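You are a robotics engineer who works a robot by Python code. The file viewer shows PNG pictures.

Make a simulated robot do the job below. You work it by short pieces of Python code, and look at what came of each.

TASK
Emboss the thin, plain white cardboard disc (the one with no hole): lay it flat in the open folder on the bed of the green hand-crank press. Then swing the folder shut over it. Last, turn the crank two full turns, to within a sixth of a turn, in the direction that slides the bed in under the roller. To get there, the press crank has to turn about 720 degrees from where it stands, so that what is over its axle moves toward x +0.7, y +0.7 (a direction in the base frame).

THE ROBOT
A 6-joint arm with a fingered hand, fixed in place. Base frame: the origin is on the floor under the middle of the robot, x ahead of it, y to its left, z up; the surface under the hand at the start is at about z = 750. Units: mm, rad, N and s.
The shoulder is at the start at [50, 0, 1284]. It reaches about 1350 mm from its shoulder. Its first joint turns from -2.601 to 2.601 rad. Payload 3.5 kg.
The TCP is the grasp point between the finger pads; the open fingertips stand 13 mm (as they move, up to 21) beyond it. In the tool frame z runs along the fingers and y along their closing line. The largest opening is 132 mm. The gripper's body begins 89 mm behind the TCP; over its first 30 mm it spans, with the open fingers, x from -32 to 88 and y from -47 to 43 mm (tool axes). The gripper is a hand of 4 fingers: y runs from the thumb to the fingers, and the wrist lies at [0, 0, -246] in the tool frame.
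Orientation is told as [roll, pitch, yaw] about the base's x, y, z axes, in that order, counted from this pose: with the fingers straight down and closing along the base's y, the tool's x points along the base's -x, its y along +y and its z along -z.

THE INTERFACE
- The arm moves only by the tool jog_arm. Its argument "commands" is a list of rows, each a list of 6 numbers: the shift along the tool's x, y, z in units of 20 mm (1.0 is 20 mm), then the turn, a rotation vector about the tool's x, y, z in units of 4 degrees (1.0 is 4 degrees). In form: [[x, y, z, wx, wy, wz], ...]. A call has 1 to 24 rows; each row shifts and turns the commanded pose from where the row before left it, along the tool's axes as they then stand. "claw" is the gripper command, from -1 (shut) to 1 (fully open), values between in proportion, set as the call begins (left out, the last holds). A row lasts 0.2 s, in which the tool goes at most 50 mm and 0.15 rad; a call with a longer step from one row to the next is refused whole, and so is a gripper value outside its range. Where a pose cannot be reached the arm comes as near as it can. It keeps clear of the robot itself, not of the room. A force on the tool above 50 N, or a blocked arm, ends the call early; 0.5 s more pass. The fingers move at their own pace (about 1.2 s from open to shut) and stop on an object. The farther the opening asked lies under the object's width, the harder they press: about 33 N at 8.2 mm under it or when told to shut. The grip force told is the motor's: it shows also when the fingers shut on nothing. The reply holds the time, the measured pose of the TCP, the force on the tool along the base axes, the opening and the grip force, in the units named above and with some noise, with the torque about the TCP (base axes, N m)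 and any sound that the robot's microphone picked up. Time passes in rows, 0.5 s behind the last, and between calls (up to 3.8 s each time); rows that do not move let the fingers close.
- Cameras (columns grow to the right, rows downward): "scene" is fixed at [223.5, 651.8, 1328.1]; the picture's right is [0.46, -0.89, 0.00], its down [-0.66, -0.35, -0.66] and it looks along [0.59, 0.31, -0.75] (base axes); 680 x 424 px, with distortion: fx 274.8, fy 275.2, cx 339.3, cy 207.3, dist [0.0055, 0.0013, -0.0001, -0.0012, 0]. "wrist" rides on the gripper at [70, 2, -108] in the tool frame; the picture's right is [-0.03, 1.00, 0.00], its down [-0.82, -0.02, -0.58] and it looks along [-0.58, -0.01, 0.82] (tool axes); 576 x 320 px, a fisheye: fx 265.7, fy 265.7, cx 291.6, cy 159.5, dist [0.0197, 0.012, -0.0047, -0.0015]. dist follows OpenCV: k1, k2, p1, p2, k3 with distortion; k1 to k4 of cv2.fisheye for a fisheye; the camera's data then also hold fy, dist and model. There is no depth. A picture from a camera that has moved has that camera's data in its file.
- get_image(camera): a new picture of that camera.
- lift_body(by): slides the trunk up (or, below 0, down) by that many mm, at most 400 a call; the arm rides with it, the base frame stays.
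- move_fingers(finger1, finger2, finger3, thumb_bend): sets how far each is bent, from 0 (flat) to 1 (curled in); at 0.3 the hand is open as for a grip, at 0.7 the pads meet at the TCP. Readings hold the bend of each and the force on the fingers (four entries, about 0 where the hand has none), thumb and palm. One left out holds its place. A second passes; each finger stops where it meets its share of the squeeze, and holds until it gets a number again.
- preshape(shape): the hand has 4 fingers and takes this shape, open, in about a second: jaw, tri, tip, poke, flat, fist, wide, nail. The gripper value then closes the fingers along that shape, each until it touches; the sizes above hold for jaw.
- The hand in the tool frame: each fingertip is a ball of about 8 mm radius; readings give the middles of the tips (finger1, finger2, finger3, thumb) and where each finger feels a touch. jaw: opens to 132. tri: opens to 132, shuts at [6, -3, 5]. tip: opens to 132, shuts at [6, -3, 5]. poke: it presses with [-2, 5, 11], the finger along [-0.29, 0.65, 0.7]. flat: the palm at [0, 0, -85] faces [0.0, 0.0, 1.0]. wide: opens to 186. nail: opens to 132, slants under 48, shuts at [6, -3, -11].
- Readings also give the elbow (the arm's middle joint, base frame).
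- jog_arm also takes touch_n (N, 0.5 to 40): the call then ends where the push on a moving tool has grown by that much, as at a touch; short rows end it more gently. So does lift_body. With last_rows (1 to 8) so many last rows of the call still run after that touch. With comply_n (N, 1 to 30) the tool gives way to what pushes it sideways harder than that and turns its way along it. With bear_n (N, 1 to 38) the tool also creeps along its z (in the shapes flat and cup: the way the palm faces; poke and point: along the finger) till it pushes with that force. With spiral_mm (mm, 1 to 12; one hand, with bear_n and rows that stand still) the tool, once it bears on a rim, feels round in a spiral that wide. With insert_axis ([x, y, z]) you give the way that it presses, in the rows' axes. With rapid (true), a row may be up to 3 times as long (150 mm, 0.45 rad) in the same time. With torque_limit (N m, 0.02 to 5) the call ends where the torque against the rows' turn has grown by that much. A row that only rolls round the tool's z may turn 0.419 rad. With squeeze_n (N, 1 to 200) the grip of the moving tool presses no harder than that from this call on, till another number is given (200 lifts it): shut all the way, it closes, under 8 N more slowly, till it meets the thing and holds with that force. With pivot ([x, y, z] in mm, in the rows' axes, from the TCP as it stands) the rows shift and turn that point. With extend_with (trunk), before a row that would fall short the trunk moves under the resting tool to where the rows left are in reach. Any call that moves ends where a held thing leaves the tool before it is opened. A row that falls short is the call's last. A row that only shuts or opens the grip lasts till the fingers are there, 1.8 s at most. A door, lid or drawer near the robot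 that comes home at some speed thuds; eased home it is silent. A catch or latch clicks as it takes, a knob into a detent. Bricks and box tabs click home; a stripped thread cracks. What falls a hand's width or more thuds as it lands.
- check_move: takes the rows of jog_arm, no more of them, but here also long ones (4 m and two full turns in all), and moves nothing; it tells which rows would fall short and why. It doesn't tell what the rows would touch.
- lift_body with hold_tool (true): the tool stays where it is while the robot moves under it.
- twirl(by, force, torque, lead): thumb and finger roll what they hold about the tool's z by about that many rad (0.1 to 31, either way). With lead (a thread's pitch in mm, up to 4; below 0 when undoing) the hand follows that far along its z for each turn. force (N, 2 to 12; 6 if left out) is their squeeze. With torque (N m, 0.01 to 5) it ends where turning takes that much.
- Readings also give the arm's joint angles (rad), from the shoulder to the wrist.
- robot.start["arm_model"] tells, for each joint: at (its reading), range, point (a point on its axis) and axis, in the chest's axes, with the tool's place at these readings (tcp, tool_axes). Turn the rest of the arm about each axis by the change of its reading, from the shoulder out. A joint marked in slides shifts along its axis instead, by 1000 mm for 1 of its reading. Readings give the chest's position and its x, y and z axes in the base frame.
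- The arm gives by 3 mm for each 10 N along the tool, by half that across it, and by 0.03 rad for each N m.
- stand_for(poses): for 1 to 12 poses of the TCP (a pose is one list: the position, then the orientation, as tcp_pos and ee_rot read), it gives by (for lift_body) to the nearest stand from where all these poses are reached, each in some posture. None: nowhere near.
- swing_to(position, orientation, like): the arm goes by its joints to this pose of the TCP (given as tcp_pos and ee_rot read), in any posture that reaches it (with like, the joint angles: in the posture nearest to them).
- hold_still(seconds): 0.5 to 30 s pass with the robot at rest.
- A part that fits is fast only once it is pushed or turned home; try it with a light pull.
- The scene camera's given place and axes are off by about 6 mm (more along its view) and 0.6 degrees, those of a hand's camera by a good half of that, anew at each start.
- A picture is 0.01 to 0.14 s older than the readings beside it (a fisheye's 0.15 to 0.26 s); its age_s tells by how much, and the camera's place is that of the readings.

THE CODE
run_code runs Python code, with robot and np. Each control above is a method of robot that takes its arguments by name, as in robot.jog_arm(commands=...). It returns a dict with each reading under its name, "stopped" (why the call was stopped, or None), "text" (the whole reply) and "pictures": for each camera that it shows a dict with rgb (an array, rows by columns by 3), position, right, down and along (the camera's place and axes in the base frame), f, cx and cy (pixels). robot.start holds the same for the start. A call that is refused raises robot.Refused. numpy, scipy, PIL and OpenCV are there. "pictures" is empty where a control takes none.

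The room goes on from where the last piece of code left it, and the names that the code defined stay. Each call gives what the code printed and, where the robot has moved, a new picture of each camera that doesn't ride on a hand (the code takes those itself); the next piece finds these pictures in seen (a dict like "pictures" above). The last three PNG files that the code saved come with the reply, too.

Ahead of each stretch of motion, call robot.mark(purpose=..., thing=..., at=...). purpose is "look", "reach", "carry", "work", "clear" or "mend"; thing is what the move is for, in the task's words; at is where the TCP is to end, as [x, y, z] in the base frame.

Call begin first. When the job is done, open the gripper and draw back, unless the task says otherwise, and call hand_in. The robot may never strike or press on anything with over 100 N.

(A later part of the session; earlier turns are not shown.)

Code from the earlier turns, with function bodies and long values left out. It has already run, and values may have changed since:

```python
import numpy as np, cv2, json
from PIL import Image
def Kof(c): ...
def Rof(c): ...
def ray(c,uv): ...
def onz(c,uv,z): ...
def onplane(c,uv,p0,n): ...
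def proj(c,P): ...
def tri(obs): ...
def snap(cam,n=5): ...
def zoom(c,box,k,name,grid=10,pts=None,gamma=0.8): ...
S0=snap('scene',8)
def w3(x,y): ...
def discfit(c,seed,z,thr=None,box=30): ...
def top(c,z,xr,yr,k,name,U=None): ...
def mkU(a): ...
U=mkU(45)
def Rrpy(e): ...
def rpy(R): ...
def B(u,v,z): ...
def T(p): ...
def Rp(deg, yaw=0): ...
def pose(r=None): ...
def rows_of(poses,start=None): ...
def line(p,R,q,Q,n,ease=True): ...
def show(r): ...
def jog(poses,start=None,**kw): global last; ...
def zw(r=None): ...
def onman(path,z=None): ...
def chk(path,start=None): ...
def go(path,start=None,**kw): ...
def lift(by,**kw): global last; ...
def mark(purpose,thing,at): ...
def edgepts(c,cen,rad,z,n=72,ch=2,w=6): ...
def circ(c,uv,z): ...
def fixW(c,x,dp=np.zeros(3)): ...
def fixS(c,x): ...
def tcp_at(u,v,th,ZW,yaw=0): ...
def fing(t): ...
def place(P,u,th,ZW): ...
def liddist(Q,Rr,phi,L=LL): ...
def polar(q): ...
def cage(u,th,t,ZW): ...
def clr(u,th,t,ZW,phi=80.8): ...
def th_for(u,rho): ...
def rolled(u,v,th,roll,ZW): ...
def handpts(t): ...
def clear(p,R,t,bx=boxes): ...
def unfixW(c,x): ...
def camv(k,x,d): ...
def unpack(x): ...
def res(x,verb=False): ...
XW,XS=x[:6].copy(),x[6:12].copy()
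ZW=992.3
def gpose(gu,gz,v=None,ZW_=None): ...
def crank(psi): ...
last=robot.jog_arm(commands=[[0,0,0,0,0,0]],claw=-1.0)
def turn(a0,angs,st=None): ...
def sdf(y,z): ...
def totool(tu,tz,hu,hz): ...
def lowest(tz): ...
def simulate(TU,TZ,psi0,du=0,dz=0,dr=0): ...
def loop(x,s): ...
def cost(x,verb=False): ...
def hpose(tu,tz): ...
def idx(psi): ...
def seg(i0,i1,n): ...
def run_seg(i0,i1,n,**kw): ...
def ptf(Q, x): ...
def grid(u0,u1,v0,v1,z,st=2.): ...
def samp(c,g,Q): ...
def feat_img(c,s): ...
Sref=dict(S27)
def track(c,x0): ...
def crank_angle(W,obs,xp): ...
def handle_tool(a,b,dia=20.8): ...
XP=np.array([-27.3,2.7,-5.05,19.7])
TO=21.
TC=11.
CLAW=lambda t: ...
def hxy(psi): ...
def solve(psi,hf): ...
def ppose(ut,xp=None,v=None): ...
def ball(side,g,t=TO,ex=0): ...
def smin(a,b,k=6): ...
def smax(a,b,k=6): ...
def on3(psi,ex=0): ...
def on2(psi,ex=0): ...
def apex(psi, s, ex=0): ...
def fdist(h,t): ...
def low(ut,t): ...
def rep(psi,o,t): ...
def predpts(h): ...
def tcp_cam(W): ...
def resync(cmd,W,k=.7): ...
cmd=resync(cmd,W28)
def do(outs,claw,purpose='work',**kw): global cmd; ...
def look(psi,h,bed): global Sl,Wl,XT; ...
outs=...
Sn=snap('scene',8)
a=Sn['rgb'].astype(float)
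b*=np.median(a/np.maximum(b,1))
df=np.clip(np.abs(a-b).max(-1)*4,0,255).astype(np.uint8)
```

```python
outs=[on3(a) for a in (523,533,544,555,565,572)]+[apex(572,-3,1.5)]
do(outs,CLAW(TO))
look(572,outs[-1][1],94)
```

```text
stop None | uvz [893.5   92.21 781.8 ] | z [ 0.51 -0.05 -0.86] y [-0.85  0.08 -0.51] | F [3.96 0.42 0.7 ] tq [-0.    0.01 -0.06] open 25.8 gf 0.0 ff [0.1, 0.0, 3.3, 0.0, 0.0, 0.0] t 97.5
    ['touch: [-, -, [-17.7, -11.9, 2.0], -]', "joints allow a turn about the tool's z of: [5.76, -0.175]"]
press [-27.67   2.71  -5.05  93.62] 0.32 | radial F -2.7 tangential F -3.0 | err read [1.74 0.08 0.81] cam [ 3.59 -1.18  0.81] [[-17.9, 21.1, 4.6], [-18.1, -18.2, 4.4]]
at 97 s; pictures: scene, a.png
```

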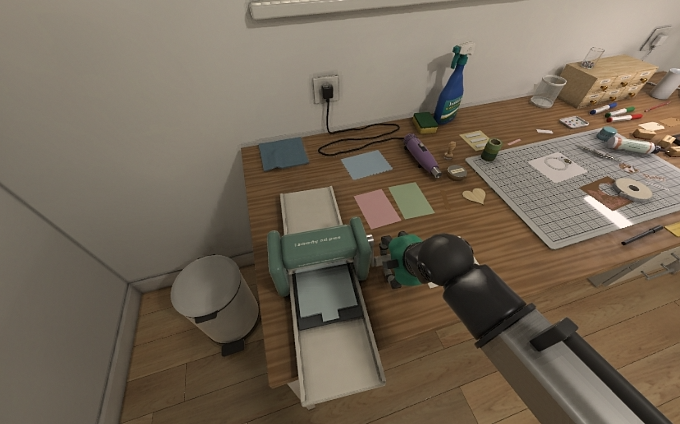

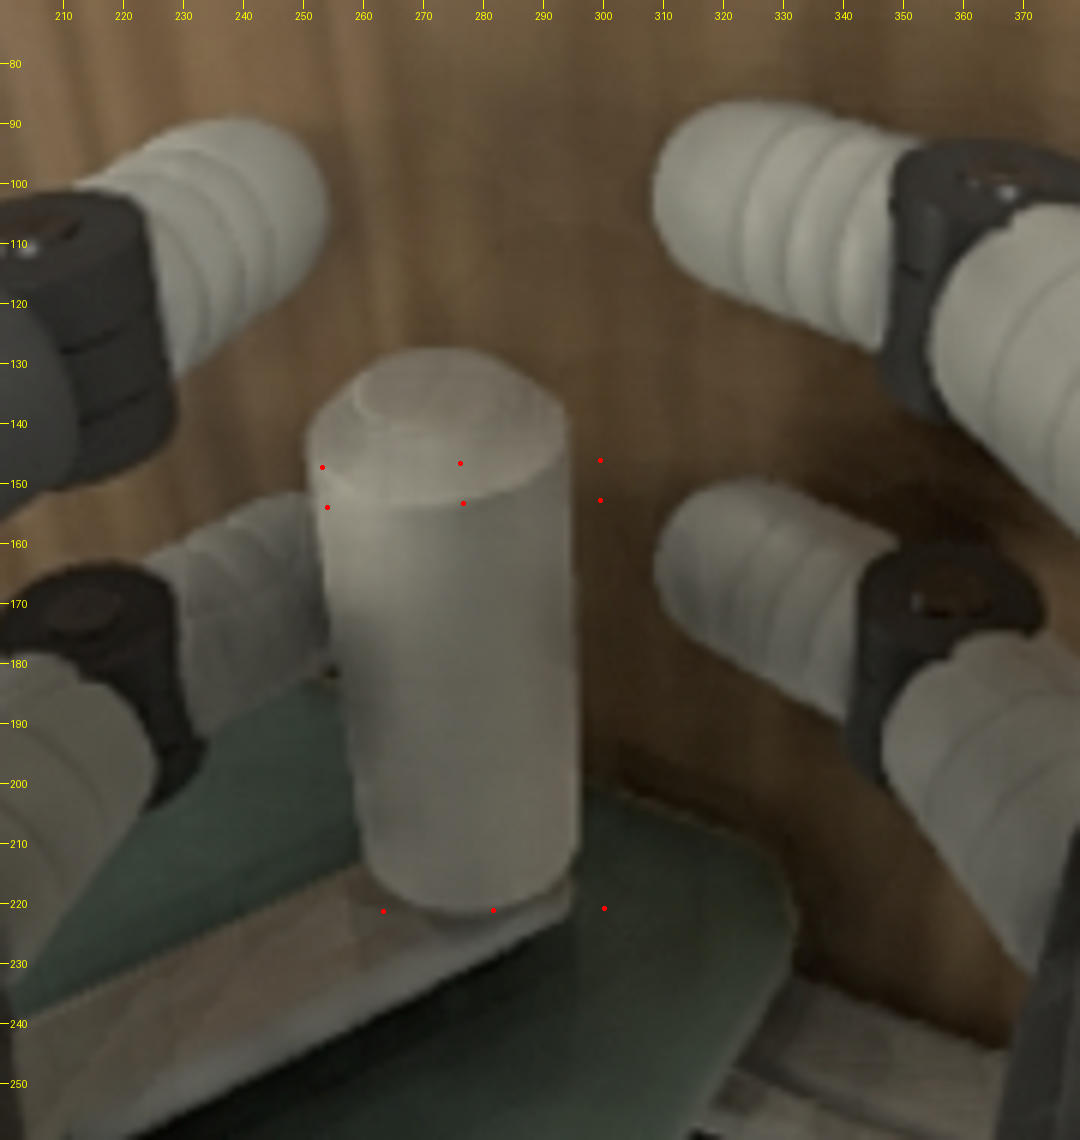

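```python
outs=[apex(572,-3,0.5)]+[apex(a,s) for a,s in ((579,-3),(590,-3),(602,-3),(614,-1),(625,1.5),(635,2),(640,2))]
do(outs,CLAW(TC))
look(640,outs[-1][1],106)
```

```text
stop None | uvz [870.31  94.05 847.8 ] | z [ 0.8  -0.08 -0.59] y [-0.59  0.05 -0.81] | F [-0.14  1.41  0.  ] tq [ 0.02 -0.01  0.03] open 6.0 gf 0.1 ff [0.0, 0.0, 0.0, 0.1, 0.0, 0.0] t 99.6
    ["joints allow a turn about the tool's z of: [5.585, -0.349]"]
press [-27.57   2.71  -5.06  93.57] 0.32 | radial F 0.1 tangential F -0.0 | err read [ 0.46 -0.02  0.02] cam [ 1.45 -1.42  0.73] [[-17.5, 11.6, 5.2], [-18.1, -10.6, 5.3]]
at 100 s; pictures: scene, a.png
```

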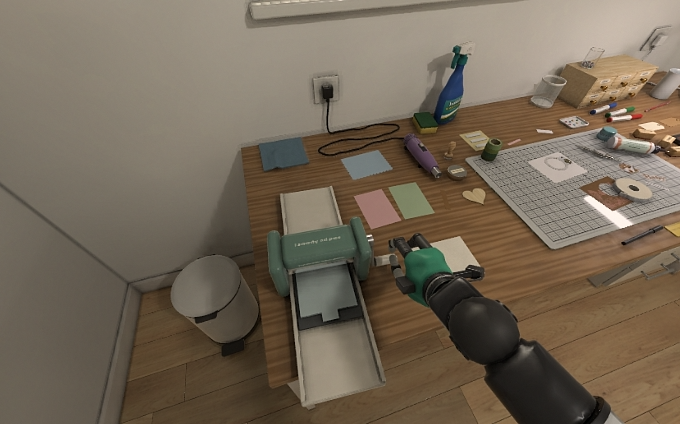

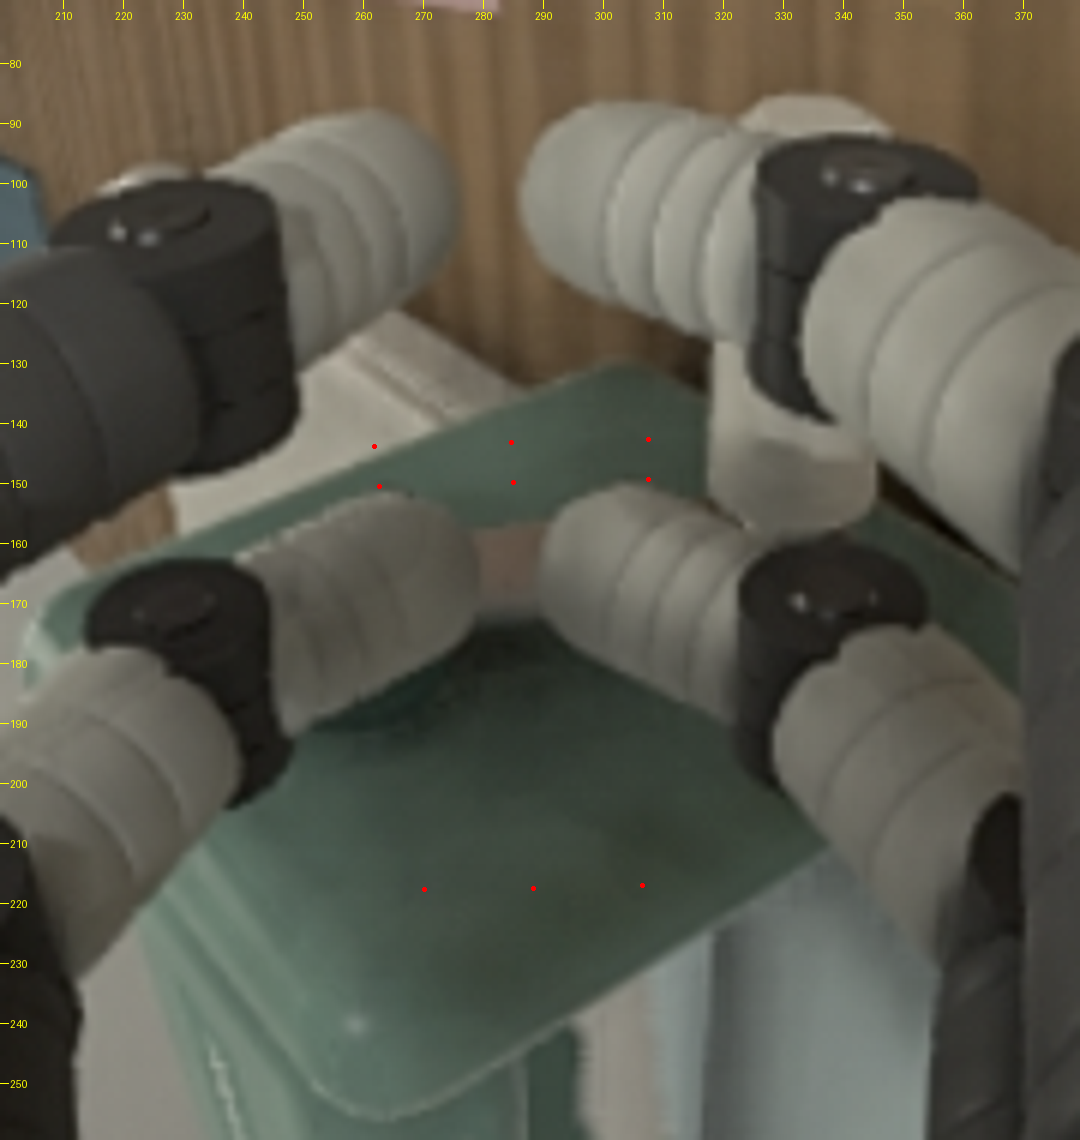

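```python
W30=fixW(snap('wrist',6),XW); S30=dict(Sref); S30['rgb']=snap('scene',8)['rgb']
Image.fromarray((255*(W30['rgb']/255)**.7).astype(np.uint8)).resize((1728,960),Image.LANCZOS).save('a.png')
zoom(S30,(280,215,410,345),10,'b.png')
print(last['text'])
XT,_=track(S30,[*XP[:3],93.6]); print(XT)
print('crank by scene',[proj(S30,ptf([hxy(a)[0],108,hxy(a)[1]],XT)@U.T)[0] for a in (200,206,212)])
```

```text
clock: 99.6
tcp_pos: [548.9, 681.9, 847.8]
ee_rot: [-0.94, 0.002, 2.264]
force: [-1.1, 0.9, 0.0]
wrist_torque: [0.02, 0.01, 0.03]
opening: 6.0
gripper_force: 0.1
shape: jaw
bend: [0.68, 0.68, 0.68, 0.68]
finger forces: [0.0, 0.0, 0.0, 0.1, 0.0, 0.0]
fingertips: [[18.4, 10.8, 5.3], [-17.5, 11.6, 5.2], [-18.1, -10.6, 5.3], [18.0, -9.7, 5.1]]
joint angles: [-1.012, 0.0, 0.08, 0.093, -0.408, -0.696, -2.63]
elbow: [341.3, 469.7, 993.0]
joints allow a turn about the tool's z of: [5.585, -0.349]
trunk travel left (down, up): [-658.0, 312.0]
chest position: [0.8, -1.0, 992.9]
chest axes: [[1.0, 0.0, 0.0], [0.0, 1.0, 0.0], [0.0, 0.0, 1.0]]
[-27.58   2.7   -5.05  93.58]
crank by scene [array([383.54, 257.81]), array([384.45, 259.4 ]), array([385.37, 260.77])]
at 100 s; pictures: a.png, b.png
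```

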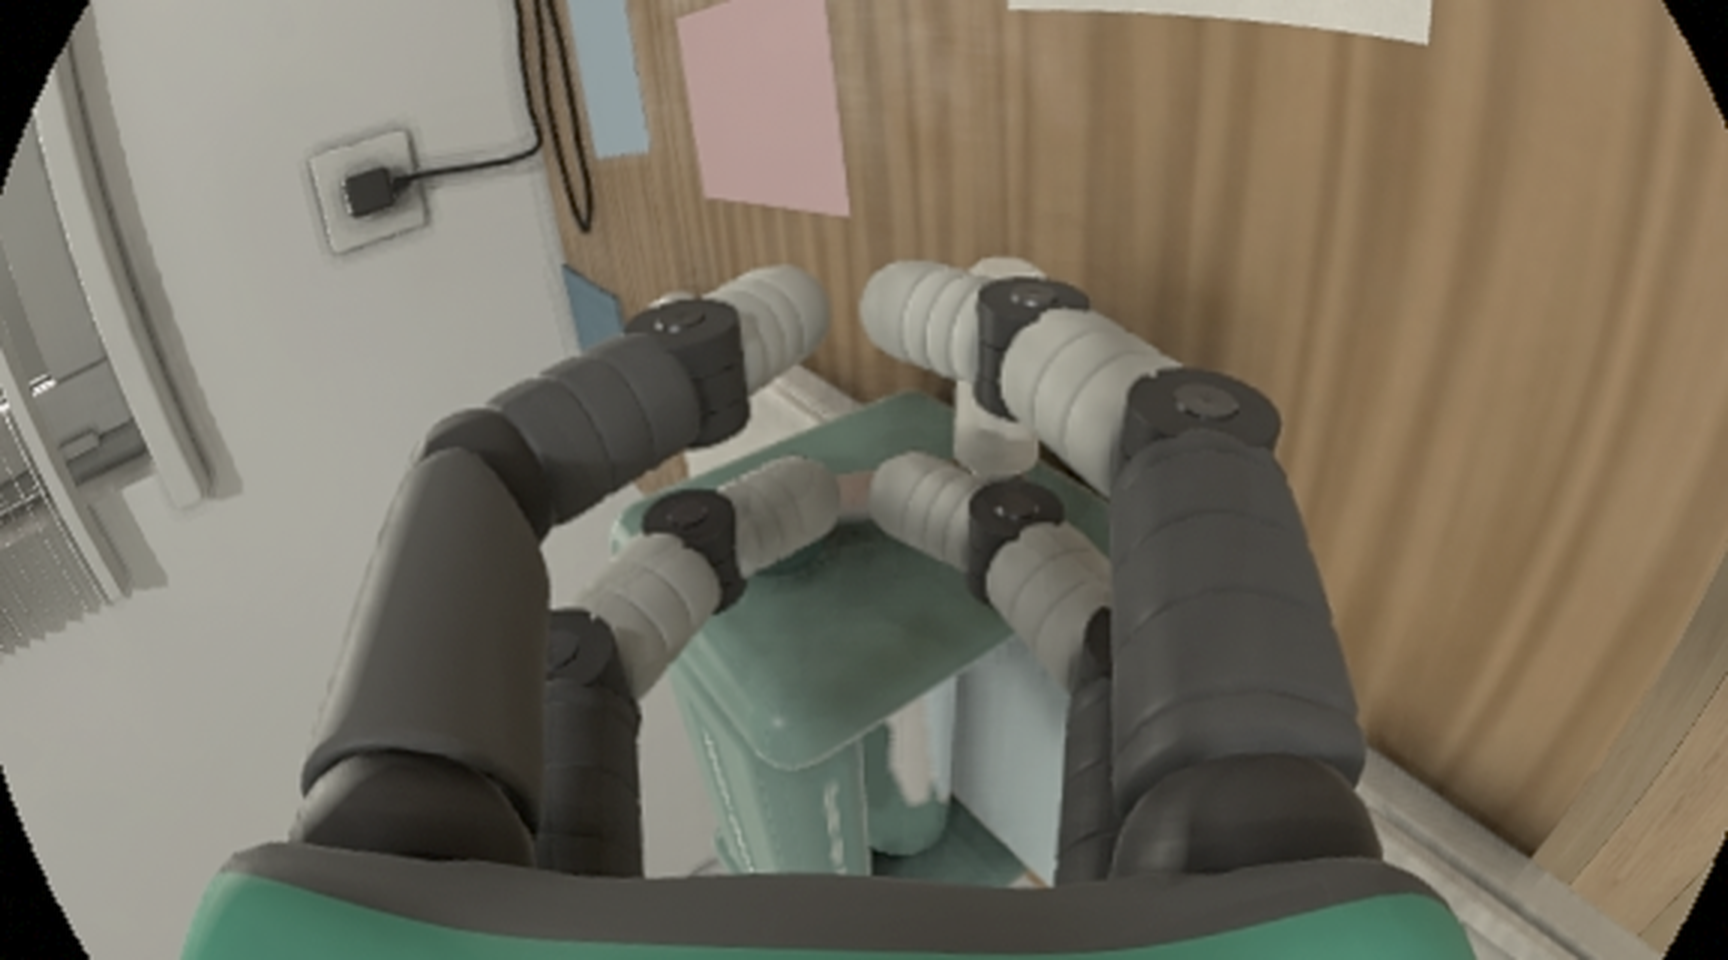

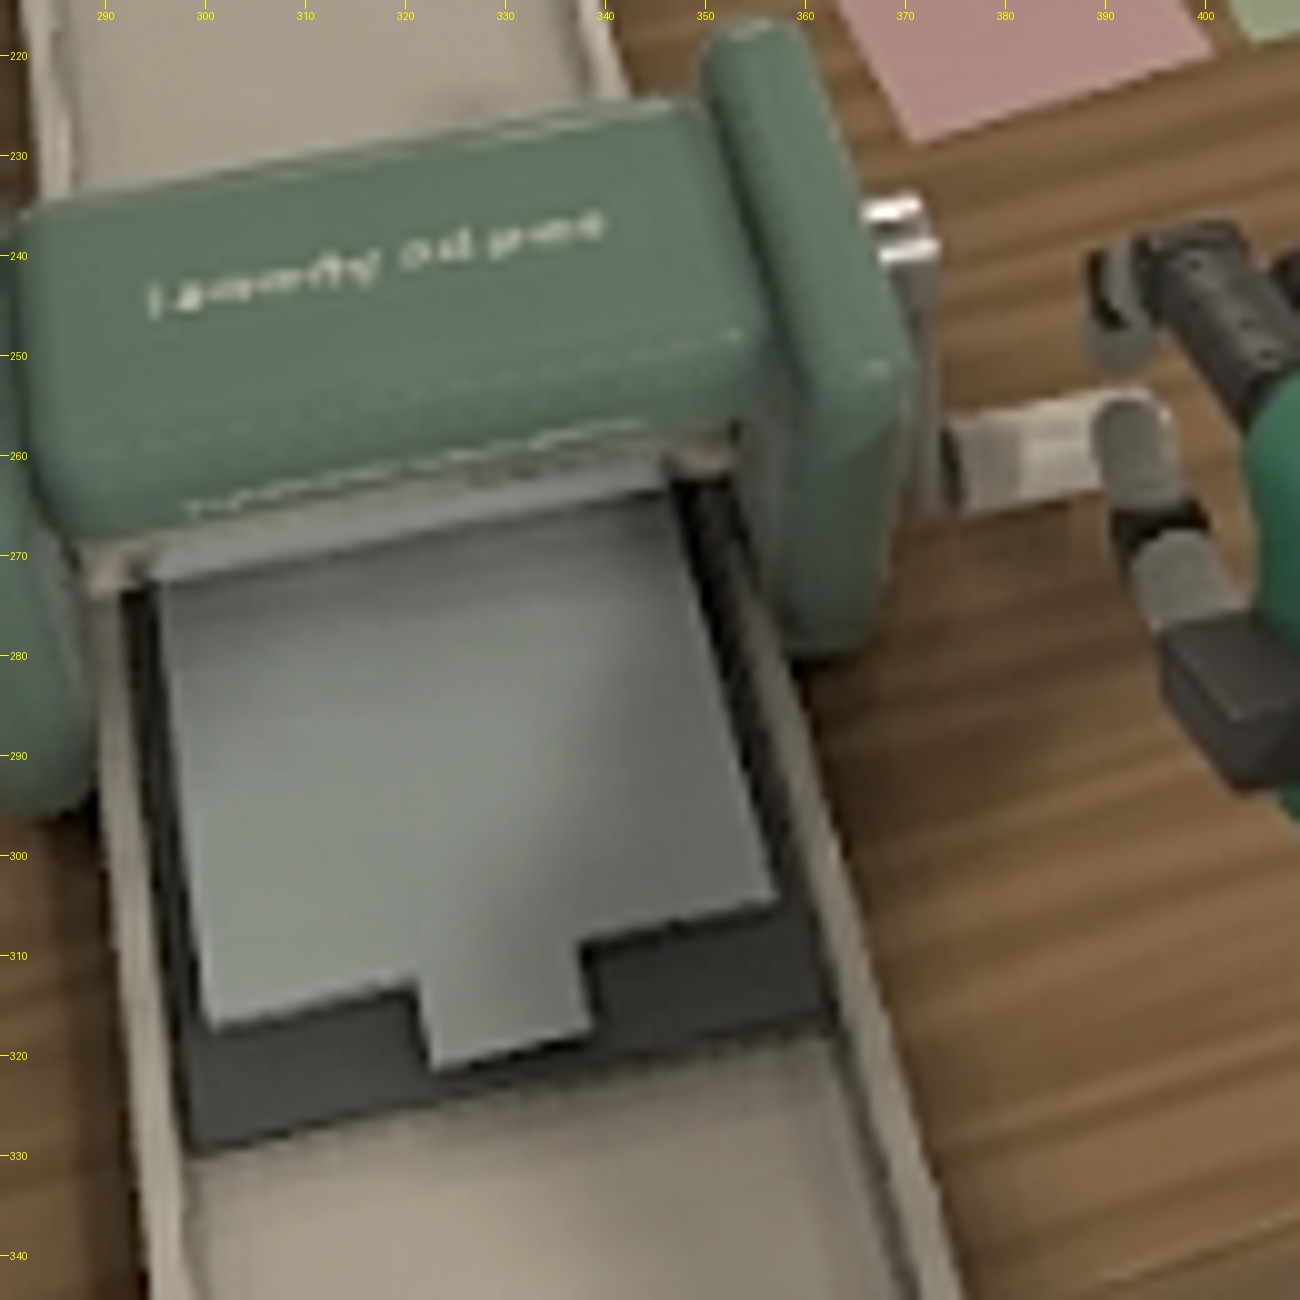

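```python
psi,resid=crank_angle(W30,[(130.5,(331.5,150.5))],XP); print(psi,resid)
psi2,resid=crank_angle(S30,[(130.5,(375,261.5)),(108,(385,259.8))],XP); print(psi2,resid)
PSI=360+(psi+psi2)/2
hw=U@ptf([hxy(PSI)[0],104.5,hxy(PSI)[1]],XP)[0]; h0=cmd[1].T@(hw-cmd[0]); print(PSI,h0)
hs=[(h0[1]*.8,h0[2]-1),(h0[1]*.45,h0[2]-5),(3,25),(0,16),(0,6),(0,-4),(0,-11),(0,-14.5)]
outs=[solve(PSI,lambda th,h=h:h) for h in hs]
for o in outs: rep(round(PSI),o,21.5)
do(outs,CLAW(21.5),purpose='mend')
look(PSI,outs[-1][1],93.6)
```

```text
199.5209941328625 [-1.3   0.99]
208.04946261960606 [ 0.03  0.18 -0.28 -0.01]
563.7852283762343 [-18.    32.9   54.21]
564 [909.7   37.42] h [26.32 53.21] gt 527 gap f3,f2 50.2 30.8 low 810.1
564 [908.11  40.43] h [14.81 49.21] gt 524 gap f3,f2 39.5 27.0 low 801.6
564 [921.39  47.77] h [ 3 25] gt 516 gap f3,f2 13.9 9.5 low 782.7
564 [925.83  50.67] h [ 0 16] gt 513 gap f3,f2 6.5 6.5 low 775.2
564 [932.4   53.53] h [0 6] gt 510 gap f3,f2 3.8 3.8 low 768.4
564 [938.15  56.86] h [ 0 -4] gt 507 gap f3,f2 5.6 5.6 low 761.0
564 [941.54  59.57] h [  0 -11] gt 504 gap f3,f2 9.1 9.1 low 755.6
564 [942.98  61.07] h [  0.  -14.5] gt 503 gap f3,f2 11.3 11.3 low 752.9
stop None | uvz [901.21  92.98 777.  ] | z [ 0.48 -0.04 -0.88] y [-0.87  0.08 -0.48] | F [-0.64  0.07  0.9 ] tq [-0.04 -0.04 -0.02] open 27.4 gf 0.0 ff [0.1, 0.1, 0.1, 0.0, 0.0, 0.0] t 101.7
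    ["joints allow a turn about the tool's z of: [5.76, -0.175]"]
press [-27.63   2.7   -5.04  93.68] 0.32 | radial F -0.6 tangential F 0.9 | err read [-0.15  1.7   0.36] cam [0.19 1.08 0.76] [[-17.7, 22.4, 5.2], [-17.4, -22.0, 4.9]]
at 102 s; pictures: scene, a.png
```

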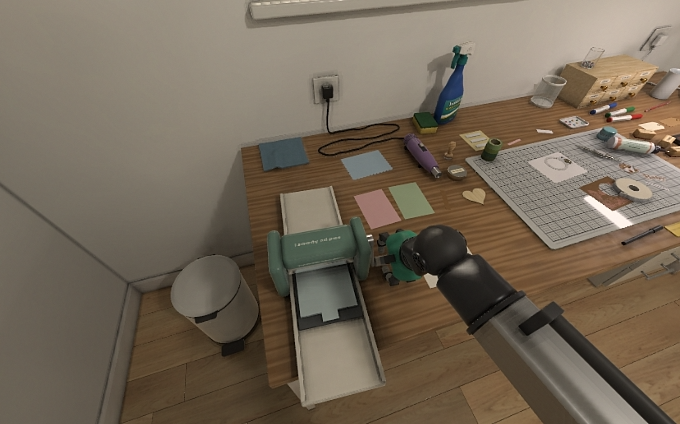

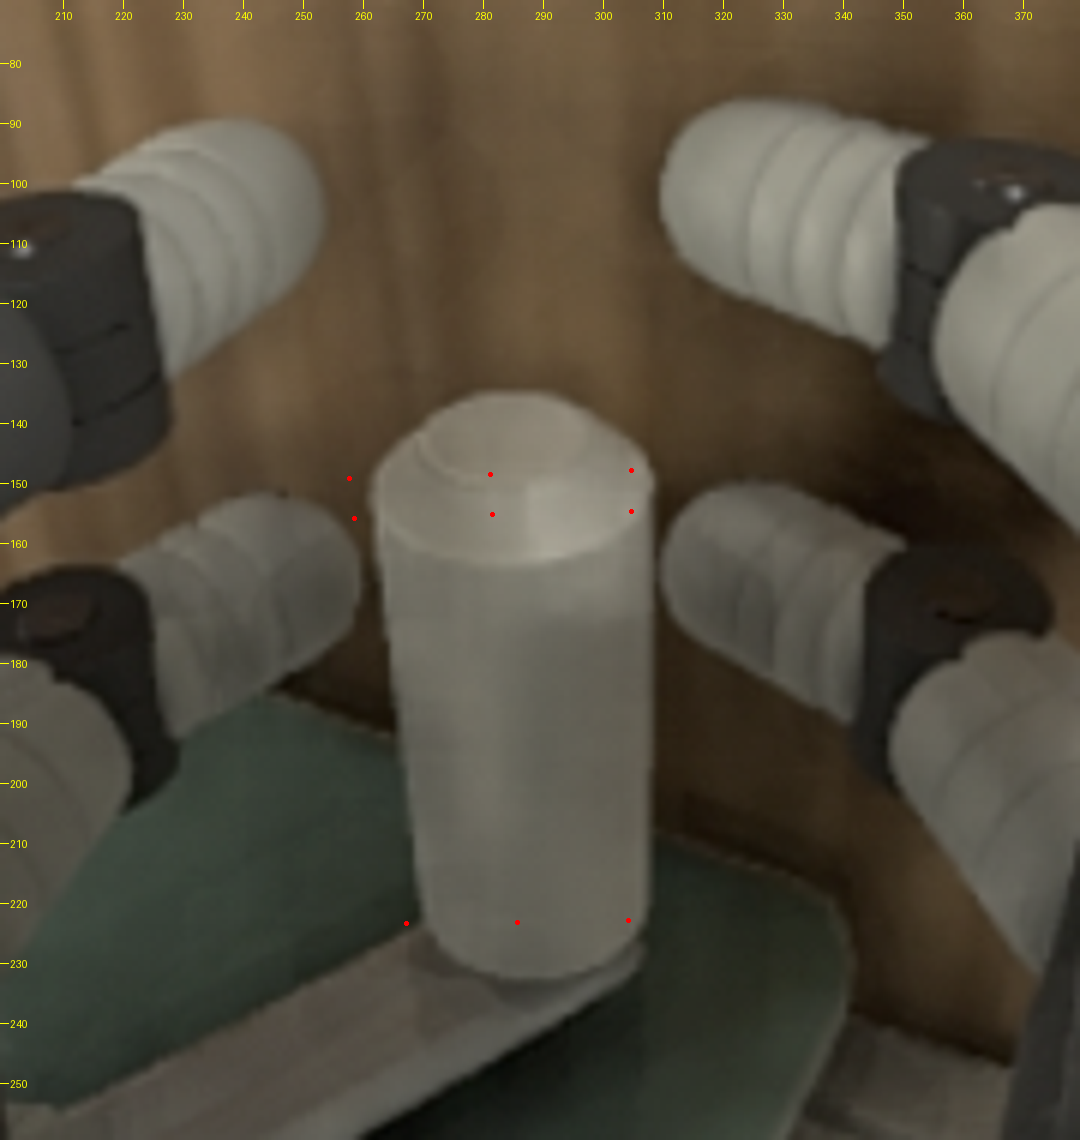

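```python
mark('work','press crank',cmd[0])
last=robot.jog_arm(commands=[[0,0,0,0,0,0]]*2,claw=CLAW(10)); show(last); print(last['fingertips'])
ft=last['fingertips']
if abs(ft[1][1])<12 and abs(ft[2][1])<12:
    TC=10.
    outs=[apex(a,s) for a,s in ((568,-3),(573,-3),(580,-3),(588,-3),(596,-3),(604,-2.5),(612,-1),(620,1),(628,2),(636,2),(643,2),(647,2))]
    mark('work','press crank',ppose(outs[-1][0])[0])
    path=[ppose(o[0]) for o in outs]; go(path,start=cmd); cmd=path[-1]
    look(647,outs[-1][1],104)
```

```text
stop None | uvz [901.84  92.77 777.5 ] | z [ 0.48 -0.04 -0.88] y [-0.87  0.08 -0.48] | F [ 1.06  0.21 -0.2 ] tq [0.01 0.01 0.01] open 4.0 gf 0.0 ff [0.0, 0.0, 0.0, 0.0, 0.0, 0.1] t 103.5
    ['mean force: [0.18, -0.05, -1.2]', "joints allow a turn about the tool's z of: [5.76, -0.175]"]
[[17.6, 9.4, 5.2], [-18.0, 9.7, 4.7], [-17.4, -9.0, 4.2], [18.5, -9.7, 3.8]]
stop None | uvz [873.35  95.11 853.8 ] | z [ 0.82 -0.08 -0.56] y [-0.56  0.05 -0.83] | F [-1.56 -0.71 -5.4 ] tq [-0.09 -0.01  0.02] open 4.0 gf 0.1 ff [0.0, 4.5, 0.0, 0.1, 0.0, 0.0] t 106.3
    ['touch: [-, [-17.7, 8.6, -1.3], -, -]', "joints allow a turn about the tool's z of: [5.585, -0.349]"]
press [-27.56   2.71  -5.04 107.44] 0.31 | radial F -0.1 tangential F -5.6 | err read [ 0.95  1.27 -0.68] cam [ 1.56 -0.1  -1.75] [[-18.0, 9.7, 4.7], [-17.4, -9.0, 4.2]]
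at 106 s; pictures: scene, a.png
```

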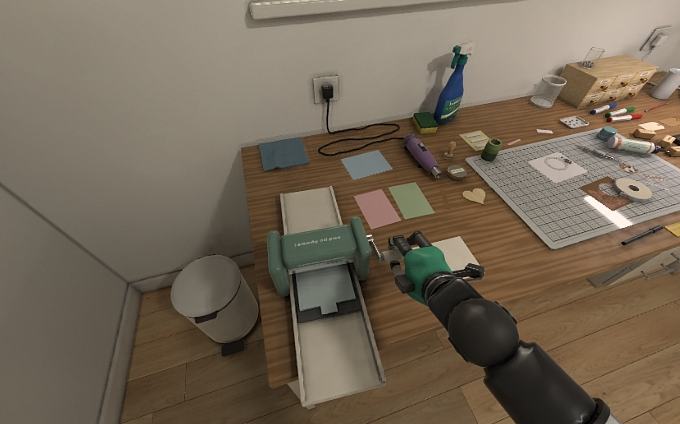

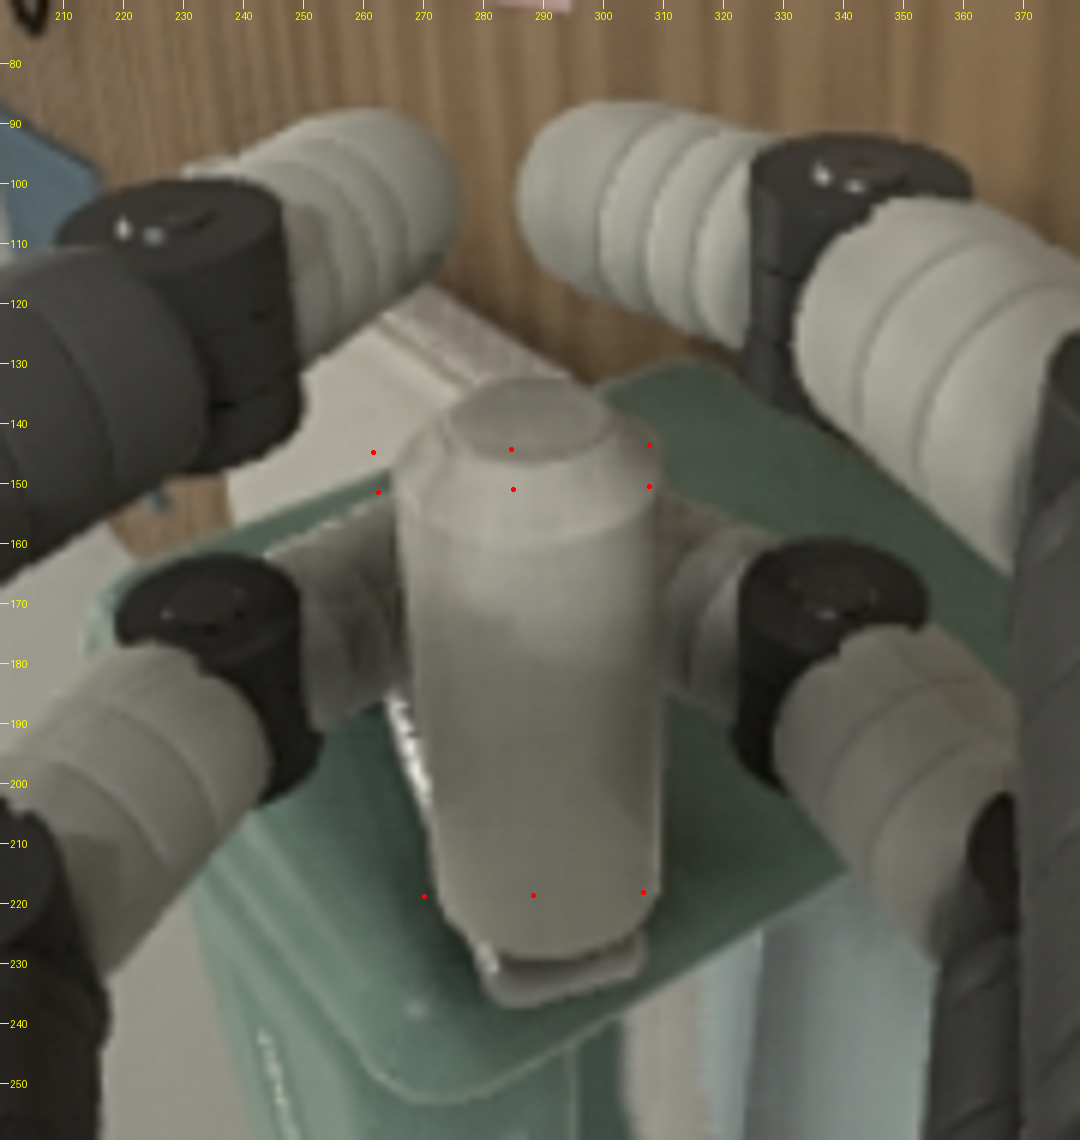

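```python
outs=[on2(a) for a in (649,656,665,675,685,695,704,712,717,719)]
do(outs,CLAW(TO))
look(719,outs[-1][1],119)
```

```text
stop None | uvz [902.34  92.14 914.8 ] | z [ 0.94 -0.08 -0.32] y [-0.32  0.03 -0.95] | F [-3.11 -0.28 -2.8 ] tq [-0.05  0.08  0.05] open 25.2 gf 0.1 ff [0.0, 3.4, 0.0, 0.0, 0.0, 0.0] t 108.8
    ['touch: [-, [-18.1, 17.8, 13.4], -, -]', "joints allow a turn about the tool's z of: [5.236, -0.698]"]
press [-27.58   2.7   -5.04 119.19] 0.31 | radial F -2.7 tangential F -3.2 | err read [ 0.26  0.92 -0.8 ] cam [0.77 0.47 0.52] [[-18.4, 18.3, 4.9], [-18.0, -20.8, 4.8]]
at 109 s; pictures: scene, a.png
```

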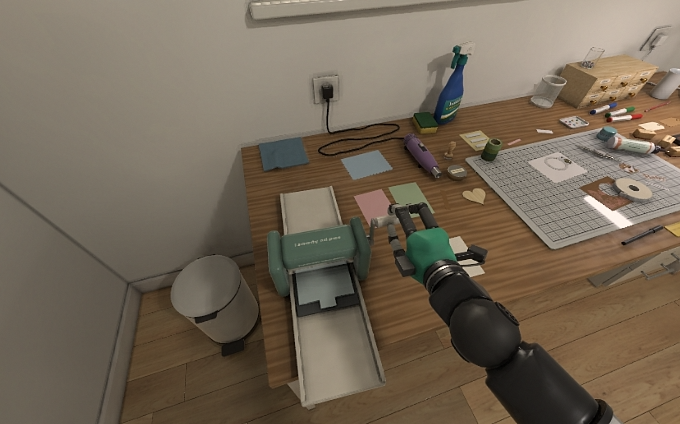

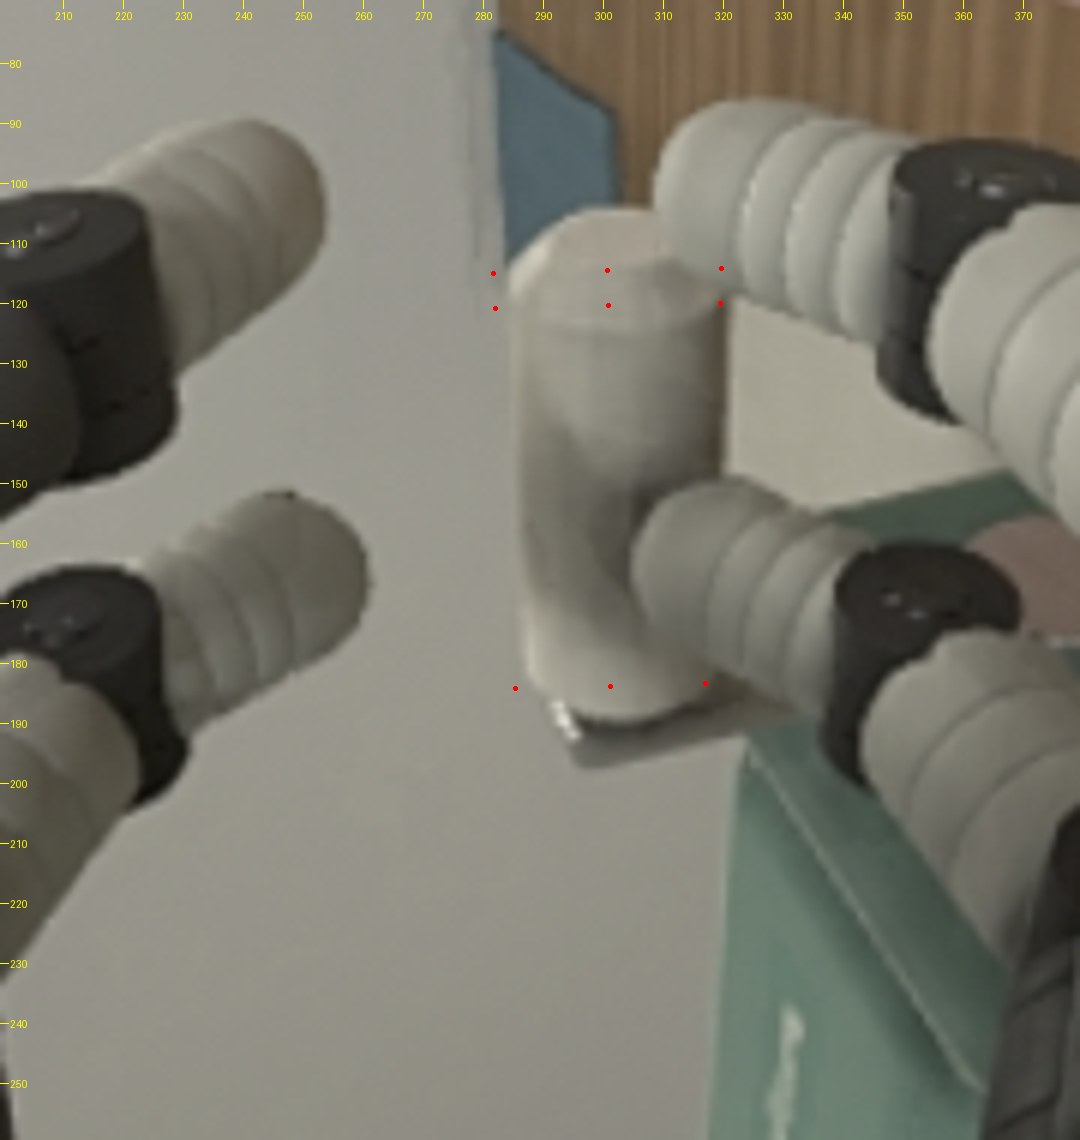

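```python
g=ppose((800,14),v=40)
mark('clear','press crank',g[0])
go(onman(line(*cmd,*g,7),ZW),start=cmd,claw=1.0)
Sf=dict(Sref); Sf['rgb']=snap('scene',8)['rgb']; Wf=fixW(snap('wrist',4),XW)
XT,q=track(Sf,[*XP[:3],119]); print('press du,dv,yaw,bed',XT,'-> crank deg',XT[3]/59.5*360)
zoom(Sf,(255,170,455,410),6,'a.png',pts=proj(Sf,ptf([[hxy(0)[0],v,hxy(0)[1]] for v in (85,108,130)],XT)@U.T))
a=Sf['rgb'].astype(float); b=S0['rgb'].astype(float); b*=np.median(a/np.maximum(b,1))
Image.fromarray(np.clip(np.abs(a-b).max(-1)*4,0,255).astype(np.uint8)).resize((1360,848),Image.BICUBIC).save('b.png')
Image.fromarray((255*(Wf['rgb']/255)**.8).astype(np.uint8)).resize((1728,960),Image.LANCZOS).save('c.png')
```

```text
stop None | uvz [755.76  59.11 932.1 ] | z [ 0.97 -0.09 -0.24] y [-0.24  0.02 -0.97] | F [0.07 0.64 0.1 ] tq [0.01 0.   0.01] open 131.3 gf 0.0 ff [0.0, 0.0, 0.0, 0.0, 0.0, 0.0] t 110.7
    ["joints allow a turn about the tool's z of: [5.061, -0.698]"]
press du,dv,yaw,bed [-27.68   2.57  -5.02 118.9 ] -> crank deg 719.4195327742037
at 111 s; pictures: scene, a.png, b.png, c.png
```

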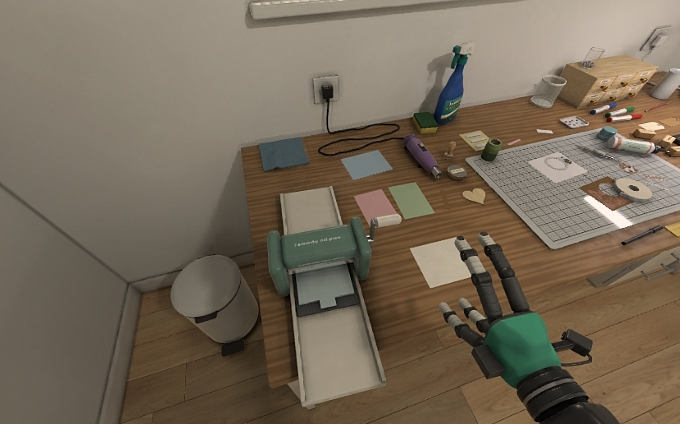

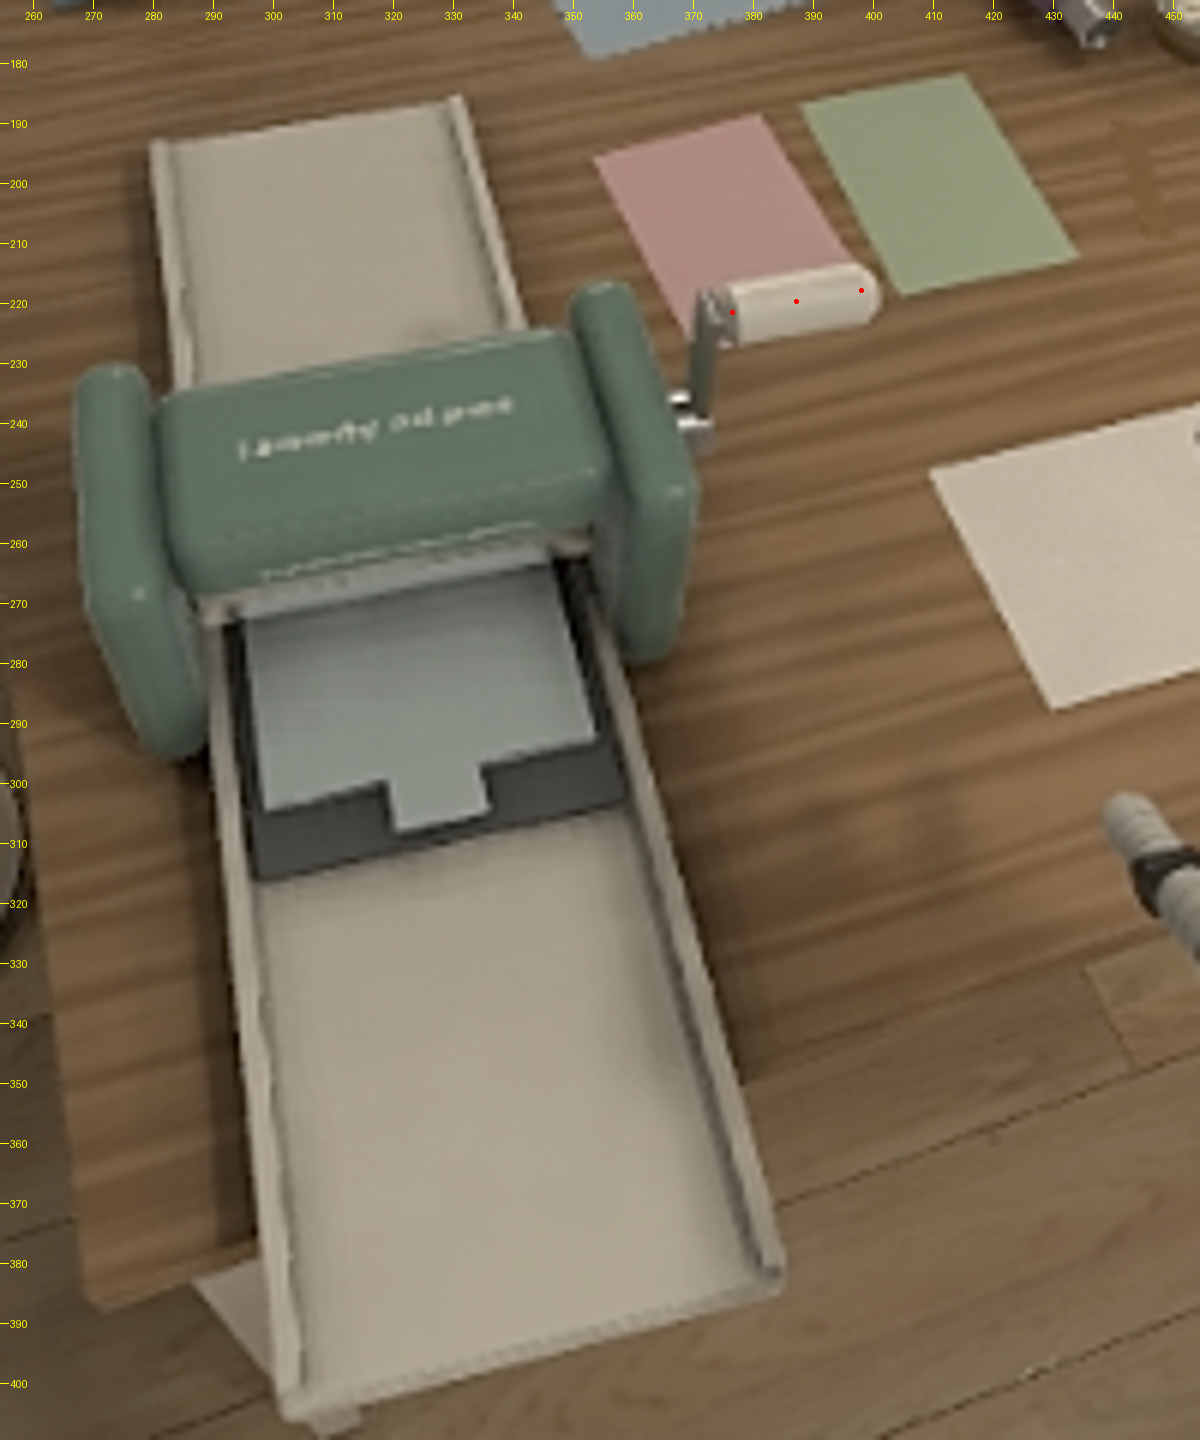

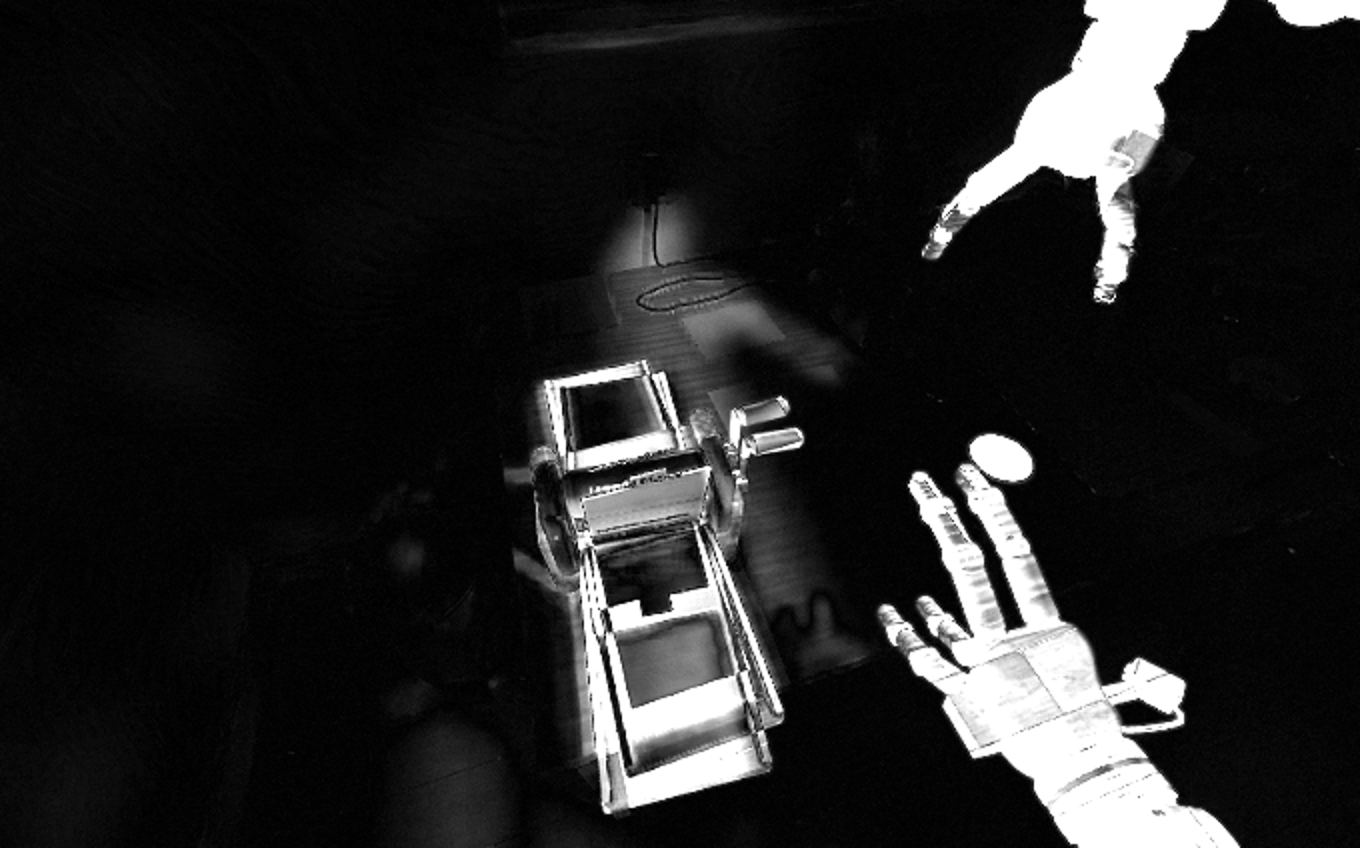

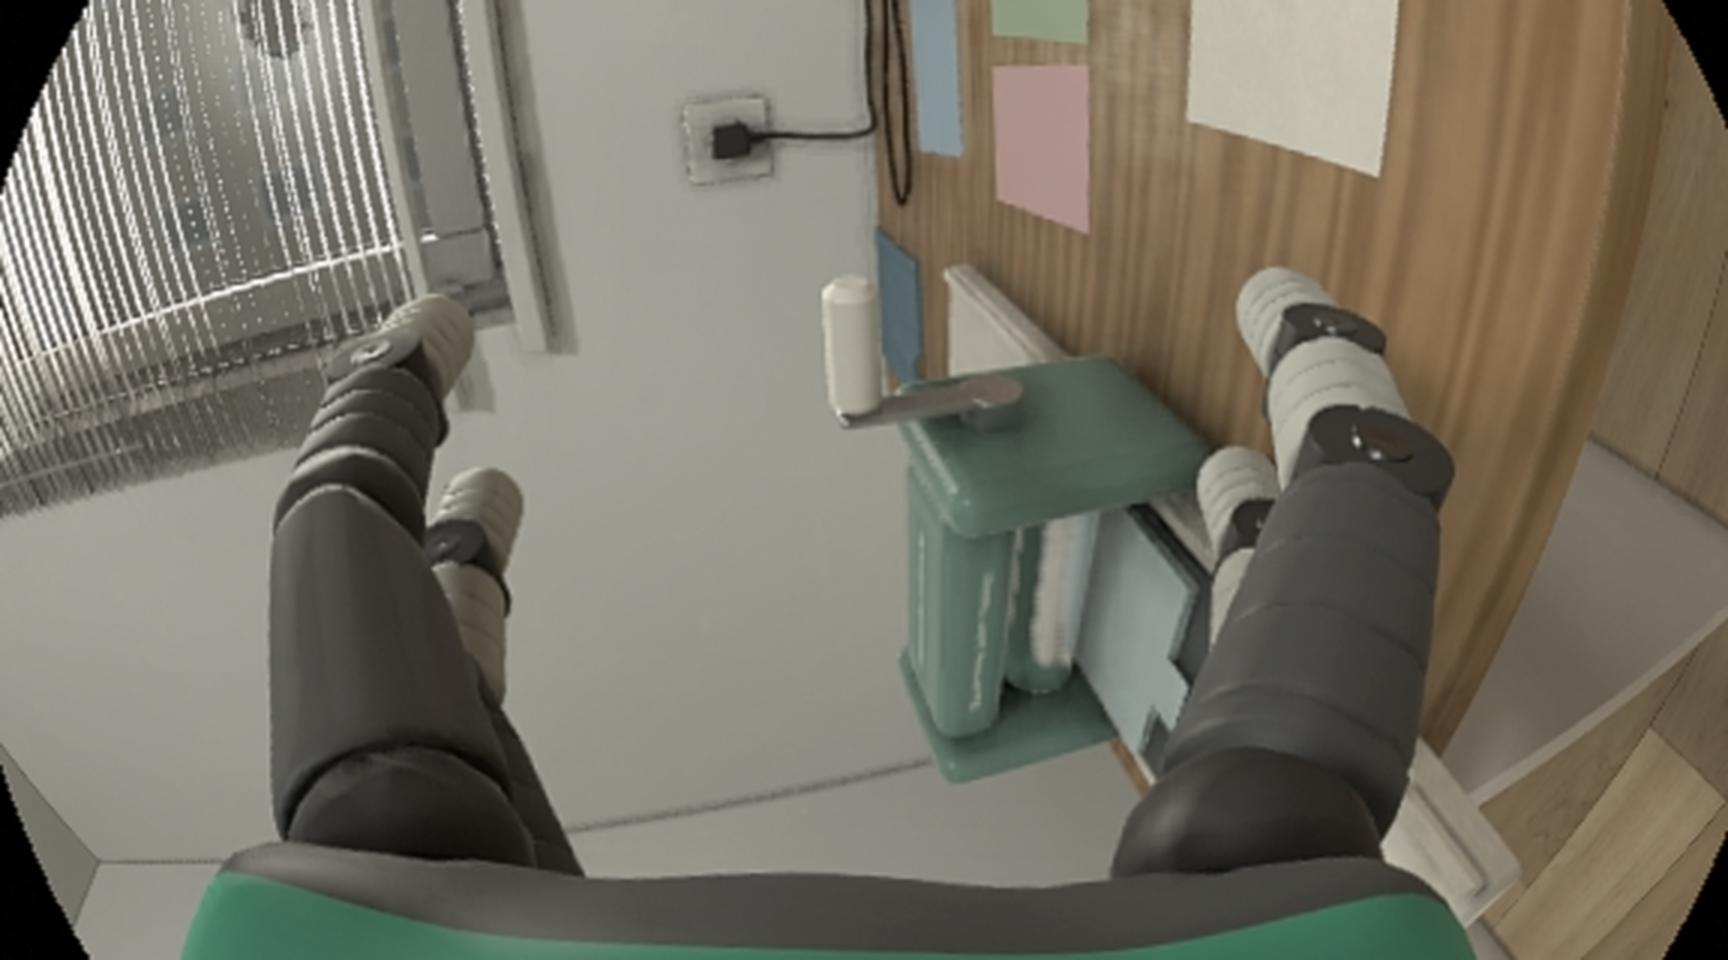

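Request:
hand_in()

```text
Handed in.
```

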